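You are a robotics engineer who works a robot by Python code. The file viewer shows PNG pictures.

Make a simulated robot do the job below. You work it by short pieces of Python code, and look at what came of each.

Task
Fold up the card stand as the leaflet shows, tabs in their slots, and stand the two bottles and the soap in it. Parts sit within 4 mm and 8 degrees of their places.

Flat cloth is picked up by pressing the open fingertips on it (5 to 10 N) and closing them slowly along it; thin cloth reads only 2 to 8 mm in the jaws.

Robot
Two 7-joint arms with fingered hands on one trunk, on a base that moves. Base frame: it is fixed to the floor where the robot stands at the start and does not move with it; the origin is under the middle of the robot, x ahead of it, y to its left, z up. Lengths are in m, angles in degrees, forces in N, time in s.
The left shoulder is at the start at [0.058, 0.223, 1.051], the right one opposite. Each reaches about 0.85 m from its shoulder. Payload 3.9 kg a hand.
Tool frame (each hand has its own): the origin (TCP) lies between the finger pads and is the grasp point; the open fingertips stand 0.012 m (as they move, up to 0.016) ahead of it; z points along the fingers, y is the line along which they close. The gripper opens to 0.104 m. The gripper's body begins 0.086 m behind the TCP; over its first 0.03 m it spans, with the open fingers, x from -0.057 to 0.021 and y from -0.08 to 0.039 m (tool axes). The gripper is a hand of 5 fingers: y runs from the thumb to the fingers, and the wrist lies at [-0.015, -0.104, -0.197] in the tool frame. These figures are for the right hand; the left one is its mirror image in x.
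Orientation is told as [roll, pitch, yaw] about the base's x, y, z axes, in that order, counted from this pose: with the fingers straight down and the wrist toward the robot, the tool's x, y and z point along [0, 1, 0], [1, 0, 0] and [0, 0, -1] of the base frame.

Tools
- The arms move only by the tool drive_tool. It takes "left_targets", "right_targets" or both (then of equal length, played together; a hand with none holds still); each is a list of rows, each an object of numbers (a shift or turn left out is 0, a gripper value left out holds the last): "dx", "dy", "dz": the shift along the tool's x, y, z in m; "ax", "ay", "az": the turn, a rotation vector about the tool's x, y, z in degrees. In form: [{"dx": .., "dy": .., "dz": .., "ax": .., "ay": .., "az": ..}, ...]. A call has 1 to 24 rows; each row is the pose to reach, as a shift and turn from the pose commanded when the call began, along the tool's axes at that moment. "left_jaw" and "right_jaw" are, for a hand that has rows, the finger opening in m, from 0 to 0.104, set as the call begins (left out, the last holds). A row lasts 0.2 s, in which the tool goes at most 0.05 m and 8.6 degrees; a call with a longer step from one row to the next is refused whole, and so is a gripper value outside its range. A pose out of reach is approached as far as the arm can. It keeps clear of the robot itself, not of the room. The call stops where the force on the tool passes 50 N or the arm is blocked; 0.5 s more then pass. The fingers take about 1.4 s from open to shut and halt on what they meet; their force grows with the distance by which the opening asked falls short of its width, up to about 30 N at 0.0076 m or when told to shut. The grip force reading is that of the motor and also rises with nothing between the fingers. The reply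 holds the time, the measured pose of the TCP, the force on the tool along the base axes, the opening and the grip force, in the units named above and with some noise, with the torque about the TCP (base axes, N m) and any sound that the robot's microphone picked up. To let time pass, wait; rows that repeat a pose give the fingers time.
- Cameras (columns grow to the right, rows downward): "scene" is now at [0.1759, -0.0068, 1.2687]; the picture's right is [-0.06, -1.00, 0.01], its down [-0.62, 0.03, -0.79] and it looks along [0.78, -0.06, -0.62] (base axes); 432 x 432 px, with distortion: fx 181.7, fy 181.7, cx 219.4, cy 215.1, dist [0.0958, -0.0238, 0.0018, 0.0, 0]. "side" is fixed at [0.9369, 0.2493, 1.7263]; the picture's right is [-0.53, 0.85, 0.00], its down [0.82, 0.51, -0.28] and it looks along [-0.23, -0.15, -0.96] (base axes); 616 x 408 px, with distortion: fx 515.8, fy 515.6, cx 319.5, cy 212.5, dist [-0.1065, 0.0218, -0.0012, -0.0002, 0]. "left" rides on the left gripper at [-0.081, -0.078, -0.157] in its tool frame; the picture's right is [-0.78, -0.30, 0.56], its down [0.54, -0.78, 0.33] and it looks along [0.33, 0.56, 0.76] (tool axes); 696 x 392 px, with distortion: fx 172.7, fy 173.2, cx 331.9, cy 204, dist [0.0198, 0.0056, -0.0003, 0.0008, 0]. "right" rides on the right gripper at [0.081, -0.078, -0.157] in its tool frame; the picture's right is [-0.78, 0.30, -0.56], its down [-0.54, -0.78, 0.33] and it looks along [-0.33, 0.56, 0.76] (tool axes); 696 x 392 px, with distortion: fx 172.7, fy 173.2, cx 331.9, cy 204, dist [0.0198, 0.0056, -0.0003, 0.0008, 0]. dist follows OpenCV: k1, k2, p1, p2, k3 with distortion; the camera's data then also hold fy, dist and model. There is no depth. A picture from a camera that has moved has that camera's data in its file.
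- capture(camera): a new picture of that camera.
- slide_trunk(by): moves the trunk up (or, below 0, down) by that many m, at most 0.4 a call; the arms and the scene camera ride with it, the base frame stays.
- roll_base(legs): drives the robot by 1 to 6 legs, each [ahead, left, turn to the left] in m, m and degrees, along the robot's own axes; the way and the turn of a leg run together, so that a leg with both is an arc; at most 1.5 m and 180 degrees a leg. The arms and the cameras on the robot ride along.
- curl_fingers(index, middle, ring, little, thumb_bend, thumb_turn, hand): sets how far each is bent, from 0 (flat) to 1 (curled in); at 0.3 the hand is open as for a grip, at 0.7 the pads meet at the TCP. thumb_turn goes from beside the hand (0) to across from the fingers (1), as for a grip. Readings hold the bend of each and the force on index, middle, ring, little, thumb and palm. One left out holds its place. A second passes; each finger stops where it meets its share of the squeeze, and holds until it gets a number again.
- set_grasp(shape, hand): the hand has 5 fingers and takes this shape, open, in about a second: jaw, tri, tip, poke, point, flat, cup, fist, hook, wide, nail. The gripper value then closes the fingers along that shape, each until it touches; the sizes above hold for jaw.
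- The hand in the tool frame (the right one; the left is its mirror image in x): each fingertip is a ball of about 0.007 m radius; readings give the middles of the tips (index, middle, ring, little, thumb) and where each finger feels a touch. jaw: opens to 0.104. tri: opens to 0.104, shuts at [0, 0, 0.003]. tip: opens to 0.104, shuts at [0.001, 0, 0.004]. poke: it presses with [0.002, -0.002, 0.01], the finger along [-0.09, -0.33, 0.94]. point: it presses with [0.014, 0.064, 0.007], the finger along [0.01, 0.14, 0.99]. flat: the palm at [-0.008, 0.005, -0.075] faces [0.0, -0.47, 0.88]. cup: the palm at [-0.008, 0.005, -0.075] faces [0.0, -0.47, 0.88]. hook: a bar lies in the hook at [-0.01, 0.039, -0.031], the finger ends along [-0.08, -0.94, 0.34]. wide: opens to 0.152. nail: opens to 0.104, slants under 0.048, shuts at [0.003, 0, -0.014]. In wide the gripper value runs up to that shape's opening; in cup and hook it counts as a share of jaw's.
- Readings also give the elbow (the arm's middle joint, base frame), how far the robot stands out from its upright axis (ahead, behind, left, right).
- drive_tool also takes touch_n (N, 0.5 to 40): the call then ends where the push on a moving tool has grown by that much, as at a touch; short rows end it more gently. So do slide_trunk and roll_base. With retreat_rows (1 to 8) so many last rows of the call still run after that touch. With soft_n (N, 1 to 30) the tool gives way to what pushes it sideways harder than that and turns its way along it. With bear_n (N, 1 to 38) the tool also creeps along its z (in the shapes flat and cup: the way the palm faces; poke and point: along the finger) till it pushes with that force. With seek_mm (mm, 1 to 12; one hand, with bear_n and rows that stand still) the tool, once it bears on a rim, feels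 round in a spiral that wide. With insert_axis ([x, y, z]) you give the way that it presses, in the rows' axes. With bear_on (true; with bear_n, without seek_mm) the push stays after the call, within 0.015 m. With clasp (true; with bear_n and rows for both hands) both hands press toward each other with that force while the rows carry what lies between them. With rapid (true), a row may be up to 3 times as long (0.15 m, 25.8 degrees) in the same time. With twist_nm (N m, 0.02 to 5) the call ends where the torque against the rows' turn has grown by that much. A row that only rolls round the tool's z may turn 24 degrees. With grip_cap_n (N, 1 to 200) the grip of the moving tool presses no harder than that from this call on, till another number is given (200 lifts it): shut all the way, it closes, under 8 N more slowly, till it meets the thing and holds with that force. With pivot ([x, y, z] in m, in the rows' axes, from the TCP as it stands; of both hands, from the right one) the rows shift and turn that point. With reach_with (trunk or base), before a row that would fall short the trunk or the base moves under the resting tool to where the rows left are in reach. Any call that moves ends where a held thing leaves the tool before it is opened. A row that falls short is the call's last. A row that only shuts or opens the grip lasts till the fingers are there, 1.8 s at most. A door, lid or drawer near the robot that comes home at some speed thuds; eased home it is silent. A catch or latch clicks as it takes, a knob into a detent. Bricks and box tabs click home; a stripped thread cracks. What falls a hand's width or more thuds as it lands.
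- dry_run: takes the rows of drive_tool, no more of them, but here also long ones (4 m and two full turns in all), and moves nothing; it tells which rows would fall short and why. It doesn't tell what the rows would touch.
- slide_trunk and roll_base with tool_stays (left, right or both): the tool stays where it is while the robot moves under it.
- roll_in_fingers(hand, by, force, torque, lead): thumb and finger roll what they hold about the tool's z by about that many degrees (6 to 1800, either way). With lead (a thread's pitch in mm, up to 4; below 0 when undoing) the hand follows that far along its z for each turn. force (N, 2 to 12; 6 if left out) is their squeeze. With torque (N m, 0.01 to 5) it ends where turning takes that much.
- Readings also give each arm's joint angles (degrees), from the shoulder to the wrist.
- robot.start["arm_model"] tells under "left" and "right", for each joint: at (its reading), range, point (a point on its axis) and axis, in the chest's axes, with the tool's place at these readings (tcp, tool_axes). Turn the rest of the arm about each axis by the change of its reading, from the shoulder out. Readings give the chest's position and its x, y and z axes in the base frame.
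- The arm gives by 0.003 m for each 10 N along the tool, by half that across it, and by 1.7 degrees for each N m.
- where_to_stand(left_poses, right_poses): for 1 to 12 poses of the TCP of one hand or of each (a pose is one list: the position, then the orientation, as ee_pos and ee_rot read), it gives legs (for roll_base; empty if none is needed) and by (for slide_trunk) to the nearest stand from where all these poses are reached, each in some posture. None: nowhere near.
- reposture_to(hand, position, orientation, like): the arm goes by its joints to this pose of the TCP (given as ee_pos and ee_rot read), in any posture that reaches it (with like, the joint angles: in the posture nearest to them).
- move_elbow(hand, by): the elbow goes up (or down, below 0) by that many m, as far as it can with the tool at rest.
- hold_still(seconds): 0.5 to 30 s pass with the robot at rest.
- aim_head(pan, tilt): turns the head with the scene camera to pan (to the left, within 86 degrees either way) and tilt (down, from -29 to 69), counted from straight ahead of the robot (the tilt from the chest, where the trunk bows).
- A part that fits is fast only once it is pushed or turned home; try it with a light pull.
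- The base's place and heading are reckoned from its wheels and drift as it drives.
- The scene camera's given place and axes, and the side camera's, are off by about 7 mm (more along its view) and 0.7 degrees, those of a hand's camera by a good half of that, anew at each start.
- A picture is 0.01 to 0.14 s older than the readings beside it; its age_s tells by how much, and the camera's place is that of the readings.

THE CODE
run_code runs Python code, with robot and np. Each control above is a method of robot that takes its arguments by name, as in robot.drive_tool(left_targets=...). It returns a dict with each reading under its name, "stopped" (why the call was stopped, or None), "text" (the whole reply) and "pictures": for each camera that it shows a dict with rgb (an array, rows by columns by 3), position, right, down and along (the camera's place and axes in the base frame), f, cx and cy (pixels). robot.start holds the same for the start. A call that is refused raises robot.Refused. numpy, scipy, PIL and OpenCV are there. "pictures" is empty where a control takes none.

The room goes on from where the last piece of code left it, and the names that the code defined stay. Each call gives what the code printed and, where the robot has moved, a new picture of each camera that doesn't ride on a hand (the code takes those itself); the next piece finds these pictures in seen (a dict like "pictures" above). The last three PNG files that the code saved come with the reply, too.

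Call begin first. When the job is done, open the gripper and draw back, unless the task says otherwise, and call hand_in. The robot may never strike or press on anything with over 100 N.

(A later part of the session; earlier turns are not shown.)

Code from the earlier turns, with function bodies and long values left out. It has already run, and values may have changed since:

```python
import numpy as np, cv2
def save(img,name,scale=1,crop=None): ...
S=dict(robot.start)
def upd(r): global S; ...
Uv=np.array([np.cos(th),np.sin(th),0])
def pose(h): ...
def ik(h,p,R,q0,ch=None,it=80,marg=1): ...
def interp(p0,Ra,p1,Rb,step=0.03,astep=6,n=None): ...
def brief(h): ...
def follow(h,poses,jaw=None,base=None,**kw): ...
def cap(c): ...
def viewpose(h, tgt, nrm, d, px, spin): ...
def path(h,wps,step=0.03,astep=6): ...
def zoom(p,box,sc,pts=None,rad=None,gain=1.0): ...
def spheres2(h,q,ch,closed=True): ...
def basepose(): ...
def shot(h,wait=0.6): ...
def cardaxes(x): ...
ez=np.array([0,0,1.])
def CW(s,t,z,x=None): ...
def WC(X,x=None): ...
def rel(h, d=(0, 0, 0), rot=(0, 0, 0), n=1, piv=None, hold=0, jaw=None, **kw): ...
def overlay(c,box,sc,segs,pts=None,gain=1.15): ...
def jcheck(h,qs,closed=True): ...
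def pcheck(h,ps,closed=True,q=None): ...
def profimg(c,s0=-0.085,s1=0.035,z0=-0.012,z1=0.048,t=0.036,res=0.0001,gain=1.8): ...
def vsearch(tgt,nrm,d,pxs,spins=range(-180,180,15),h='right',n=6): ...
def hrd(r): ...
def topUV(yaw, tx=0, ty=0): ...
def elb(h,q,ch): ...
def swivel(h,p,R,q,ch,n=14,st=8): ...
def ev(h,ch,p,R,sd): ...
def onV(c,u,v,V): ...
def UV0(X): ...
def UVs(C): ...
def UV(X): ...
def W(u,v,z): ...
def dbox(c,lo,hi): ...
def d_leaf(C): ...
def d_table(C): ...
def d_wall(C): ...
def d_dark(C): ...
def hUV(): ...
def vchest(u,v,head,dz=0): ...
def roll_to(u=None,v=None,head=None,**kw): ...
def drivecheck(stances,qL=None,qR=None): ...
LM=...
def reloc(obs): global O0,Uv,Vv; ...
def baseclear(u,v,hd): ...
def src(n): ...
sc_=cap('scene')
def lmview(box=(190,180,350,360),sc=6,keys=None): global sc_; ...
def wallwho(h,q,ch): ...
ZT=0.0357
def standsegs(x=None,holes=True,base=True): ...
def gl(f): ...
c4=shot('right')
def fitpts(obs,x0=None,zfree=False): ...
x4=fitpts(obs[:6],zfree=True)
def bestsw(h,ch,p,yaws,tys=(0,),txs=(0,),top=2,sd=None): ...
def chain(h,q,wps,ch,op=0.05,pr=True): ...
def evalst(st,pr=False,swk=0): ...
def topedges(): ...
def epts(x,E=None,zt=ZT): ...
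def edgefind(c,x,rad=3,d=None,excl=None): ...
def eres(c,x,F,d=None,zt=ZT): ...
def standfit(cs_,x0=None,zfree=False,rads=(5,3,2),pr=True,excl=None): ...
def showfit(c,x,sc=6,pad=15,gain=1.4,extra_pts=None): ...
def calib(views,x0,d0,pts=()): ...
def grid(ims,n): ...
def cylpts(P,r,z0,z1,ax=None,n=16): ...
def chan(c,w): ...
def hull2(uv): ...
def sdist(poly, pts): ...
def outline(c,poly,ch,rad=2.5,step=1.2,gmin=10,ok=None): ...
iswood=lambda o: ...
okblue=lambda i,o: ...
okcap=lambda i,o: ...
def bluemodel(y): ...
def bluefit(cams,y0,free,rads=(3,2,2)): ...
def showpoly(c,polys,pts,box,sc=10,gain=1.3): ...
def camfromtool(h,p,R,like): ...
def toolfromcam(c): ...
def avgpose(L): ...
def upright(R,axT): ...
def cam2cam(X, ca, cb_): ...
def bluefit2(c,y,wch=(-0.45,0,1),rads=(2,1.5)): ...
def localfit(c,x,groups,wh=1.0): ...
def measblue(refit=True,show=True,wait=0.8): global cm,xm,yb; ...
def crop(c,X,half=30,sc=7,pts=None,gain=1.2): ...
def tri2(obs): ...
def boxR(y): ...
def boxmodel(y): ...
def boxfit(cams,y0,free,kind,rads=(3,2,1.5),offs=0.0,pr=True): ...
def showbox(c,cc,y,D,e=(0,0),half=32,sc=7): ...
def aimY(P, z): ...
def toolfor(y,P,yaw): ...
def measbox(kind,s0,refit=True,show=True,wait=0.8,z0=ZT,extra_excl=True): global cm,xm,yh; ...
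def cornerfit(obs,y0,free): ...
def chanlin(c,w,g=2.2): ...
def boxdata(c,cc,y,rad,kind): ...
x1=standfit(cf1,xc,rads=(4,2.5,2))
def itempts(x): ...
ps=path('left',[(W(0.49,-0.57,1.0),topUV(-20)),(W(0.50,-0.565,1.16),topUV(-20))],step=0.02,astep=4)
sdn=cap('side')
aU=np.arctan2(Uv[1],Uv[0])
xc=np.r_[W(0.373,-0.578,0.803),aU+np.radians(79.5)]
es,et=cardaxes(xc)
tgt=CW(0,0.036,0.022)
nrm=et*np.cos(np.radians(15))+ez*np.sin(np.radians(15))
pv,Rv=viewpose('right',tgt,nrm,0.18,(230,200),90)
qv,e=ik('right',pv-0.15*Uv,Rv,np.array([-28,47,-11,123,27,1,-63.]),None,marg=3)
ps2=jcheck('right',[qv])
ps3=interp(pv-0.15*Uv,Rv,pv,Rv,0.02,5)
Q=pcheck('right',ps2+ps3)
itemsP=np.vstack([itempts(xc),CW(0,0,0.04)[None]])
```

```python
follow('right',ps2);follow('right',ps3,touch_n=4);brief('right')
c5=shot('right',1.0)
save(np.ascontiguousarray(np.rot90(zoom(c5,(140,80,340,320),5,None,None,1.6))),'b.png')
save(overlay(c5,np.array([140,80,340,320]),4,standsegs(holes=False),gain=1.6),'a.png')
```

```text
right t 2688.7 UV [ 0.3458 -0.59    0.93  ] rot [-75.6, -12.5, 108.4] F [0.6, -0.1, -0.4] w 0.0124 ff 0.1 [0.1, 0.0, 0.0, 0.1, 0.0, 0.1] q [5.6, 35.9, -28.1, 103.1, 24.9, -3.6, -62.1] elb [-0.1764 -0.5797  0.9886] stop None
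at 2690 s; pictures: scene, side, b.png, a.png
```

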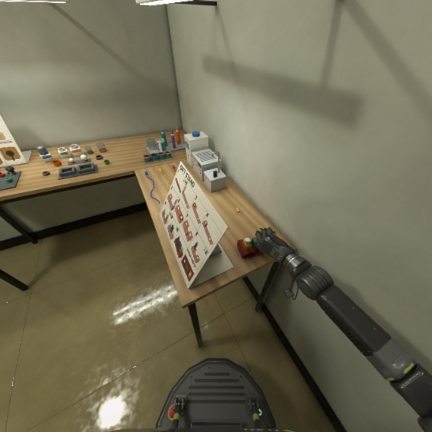

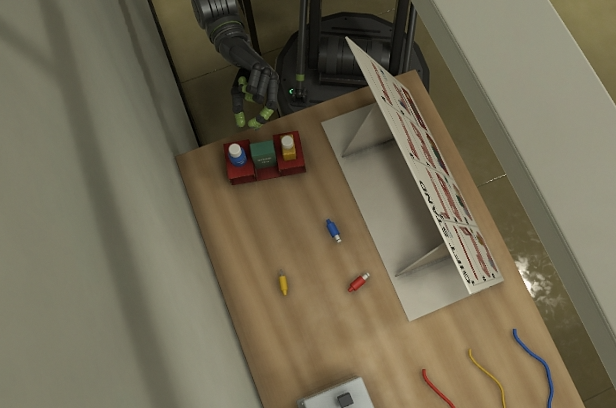

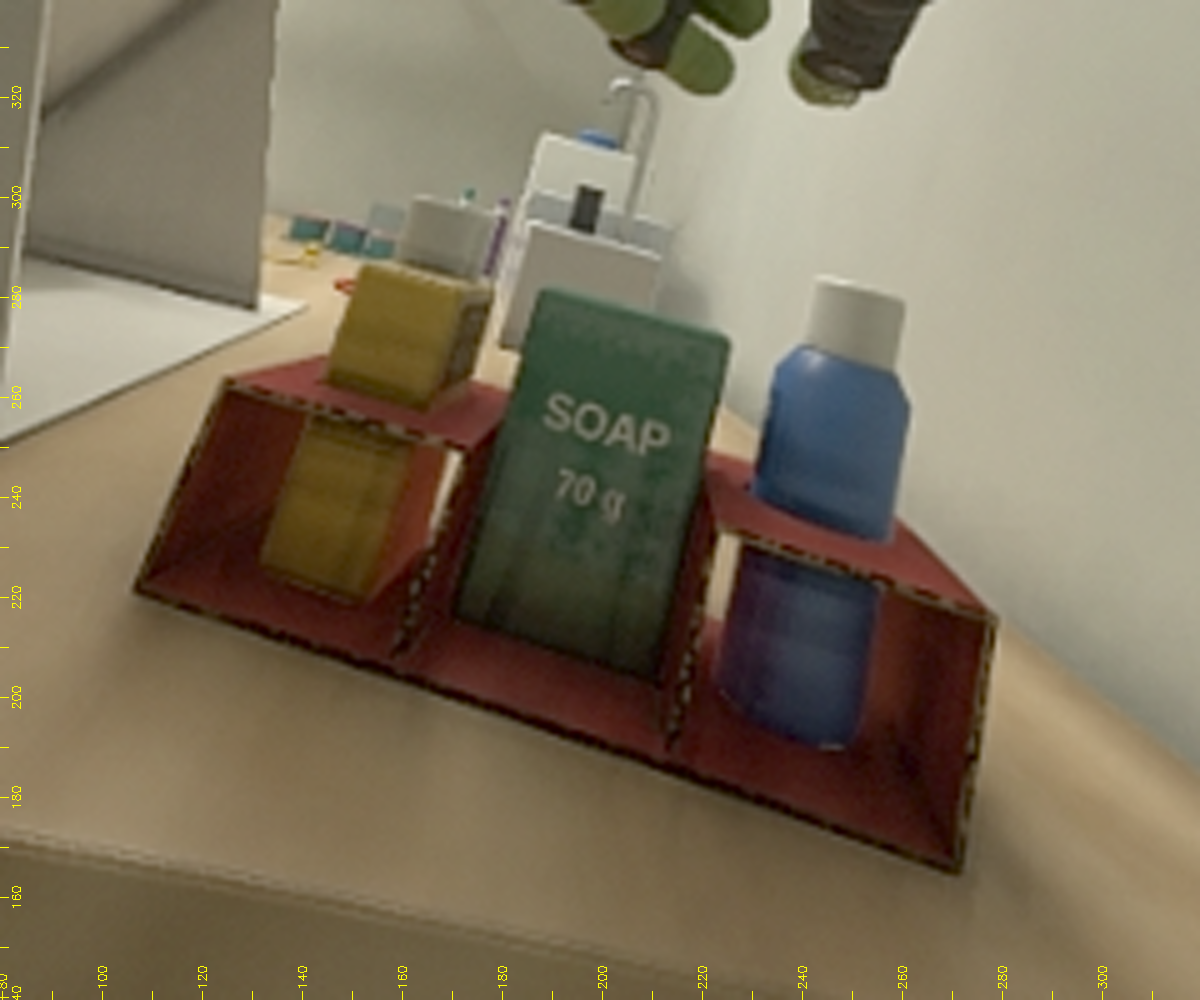

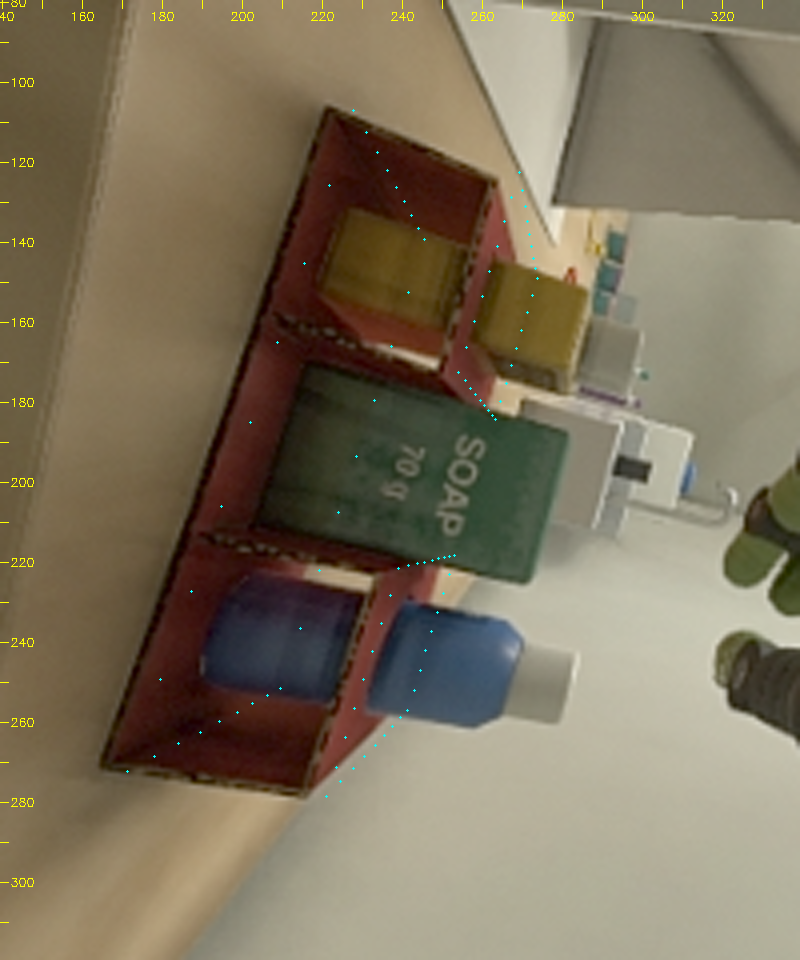

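```python
x5=fitpts([(c5,(-.073,.036,-.002),(164.5,271.7)),(c5,(-.073,.036,ZT),(216.2,279.3)),(c5,(.073,.036,ZT),(264,124.3)),(c5,(.073,.036,-.002),(221.2,106)),(c5,(-.023,-.036,ZT),(249,221))],zfree=True)
xc=x5.copy();es,et=cardaxes(xc);A5=profimg(c5,-0.085,0.085,-0.01,0.085,res=0.00013,gain=2.2)
xc=x4.copy();es,et=cardaxes(xc);A4=profimg(c4,-0.085,0.085,-0.01,0.045,res=0.00013,gain=2.0)
xc=x5.copy();es,et=cardaxes(xc)
save(np.vstack([A5,A4]),'a.png')
```

```text
res [-1.2  0.6  0.1 -0.4  0.8 -0.3 -0.1  1.5  0.9 -2.2]
at 2690 s; pictures: a.png
```

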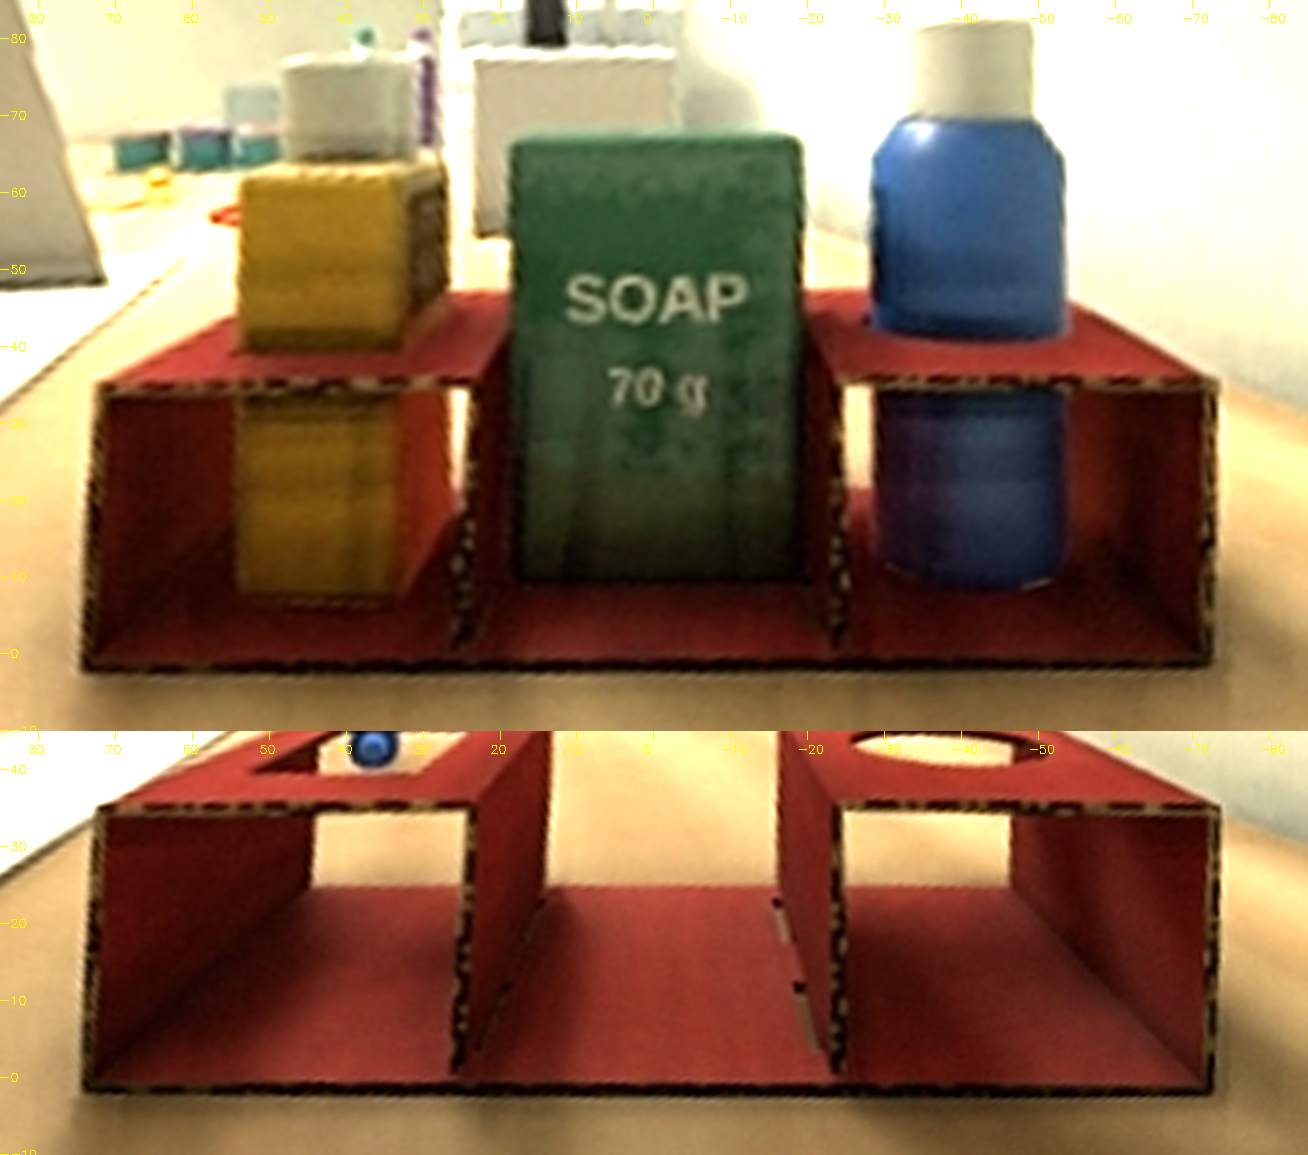

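```python
pA,RA=pose('right')
ps=path('right',[(W(0.17,-0.55,0.94),RA)],step=0.02);Q=pcheck('right',ps,closed=False)
follow('right',ps)
rel('right',n=1,hold=3,jaw=0.09);rel('left',n=1,hold=3,jaw=0.09)
upd(robot.hold_still(seconds=3));print(hrd(S));brief('right');brief('left')
sdn=cap('side');s0=robot.start['pictures']['side']
save(np.hstack([s0['rgb'],sdn['rgb']]),'a.png')
save(cv2.resize(cv2.addWeighted(s0['rgb'],0.5,sdn['rgb'],0.5,0),None,fx=2,fy=2),'b.png')
```

```text
right 10 err 0.0 marg 17.4 clear [0.12  0.108 0.09  0.198 0.16 ] card 0.076 arm 0.316 q [-36.  43.  -7. 127.  22.   6. -64.]
[]
right t 2698.8 UV [ 0.1687 -0.5507  0.9393] rot [-75.6, -12.5, 108.4] F [-0.1, 0.3, -0.4] w 0.0885 ff 0.1 [0.1, 0.0, 0.0, 0.1, 0.0, 0.1] q [-35.8, 43.7, -7.8, 126.8, 31.1, 6.4, -73.5] elb [-0.3439 -0.5402  1.0487] stop None
left t 2698.8 UV [0.4447 0.1613 1.1595] rot [0.3, 0.1, 96.9] F [-0.1, -0.3, -0.3] w 0.0887 ff 0.0 [0.0, 0.0, 0.0, 0.0, 0.0, 0.0] q [83.4, 103.1, -62.7, 125.7, 65.3, -105.0, 83.2] elb [0.1637 0.3161 1.2694] stop None
at 2699 s; pictures: scene, side, a.png, b.png
```

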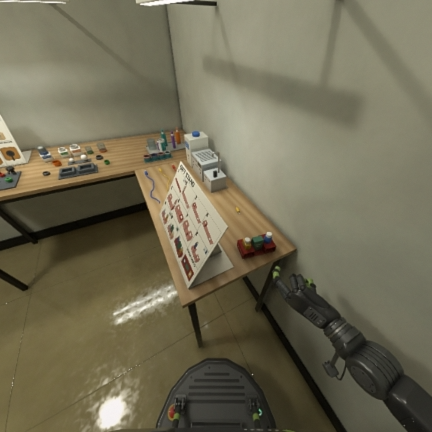

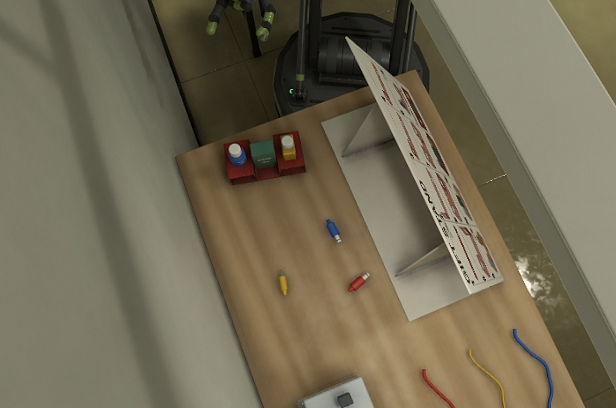

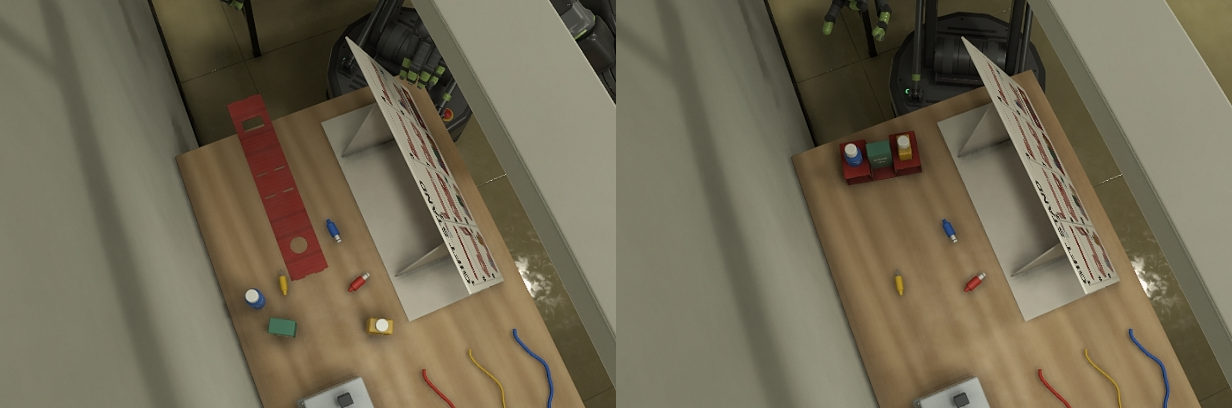

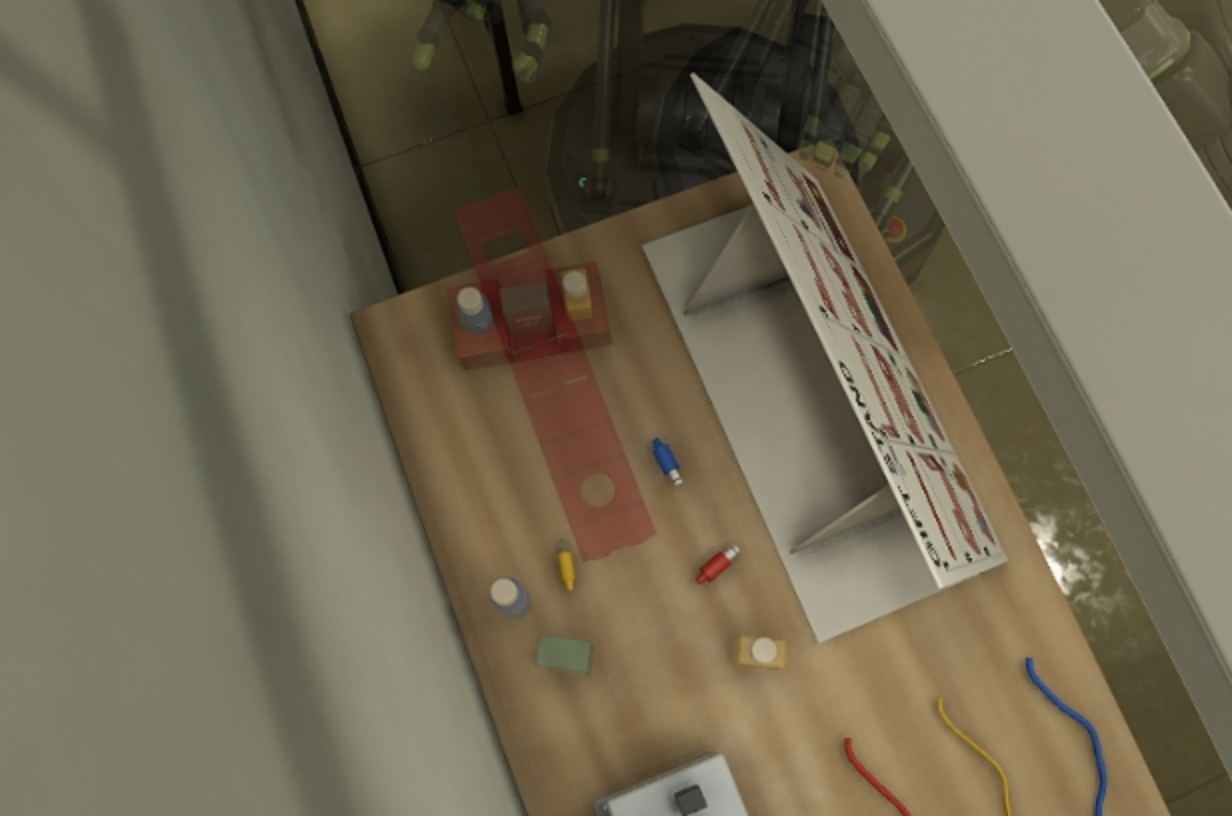

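Request:
hand_in()

```text
Handed in.
```

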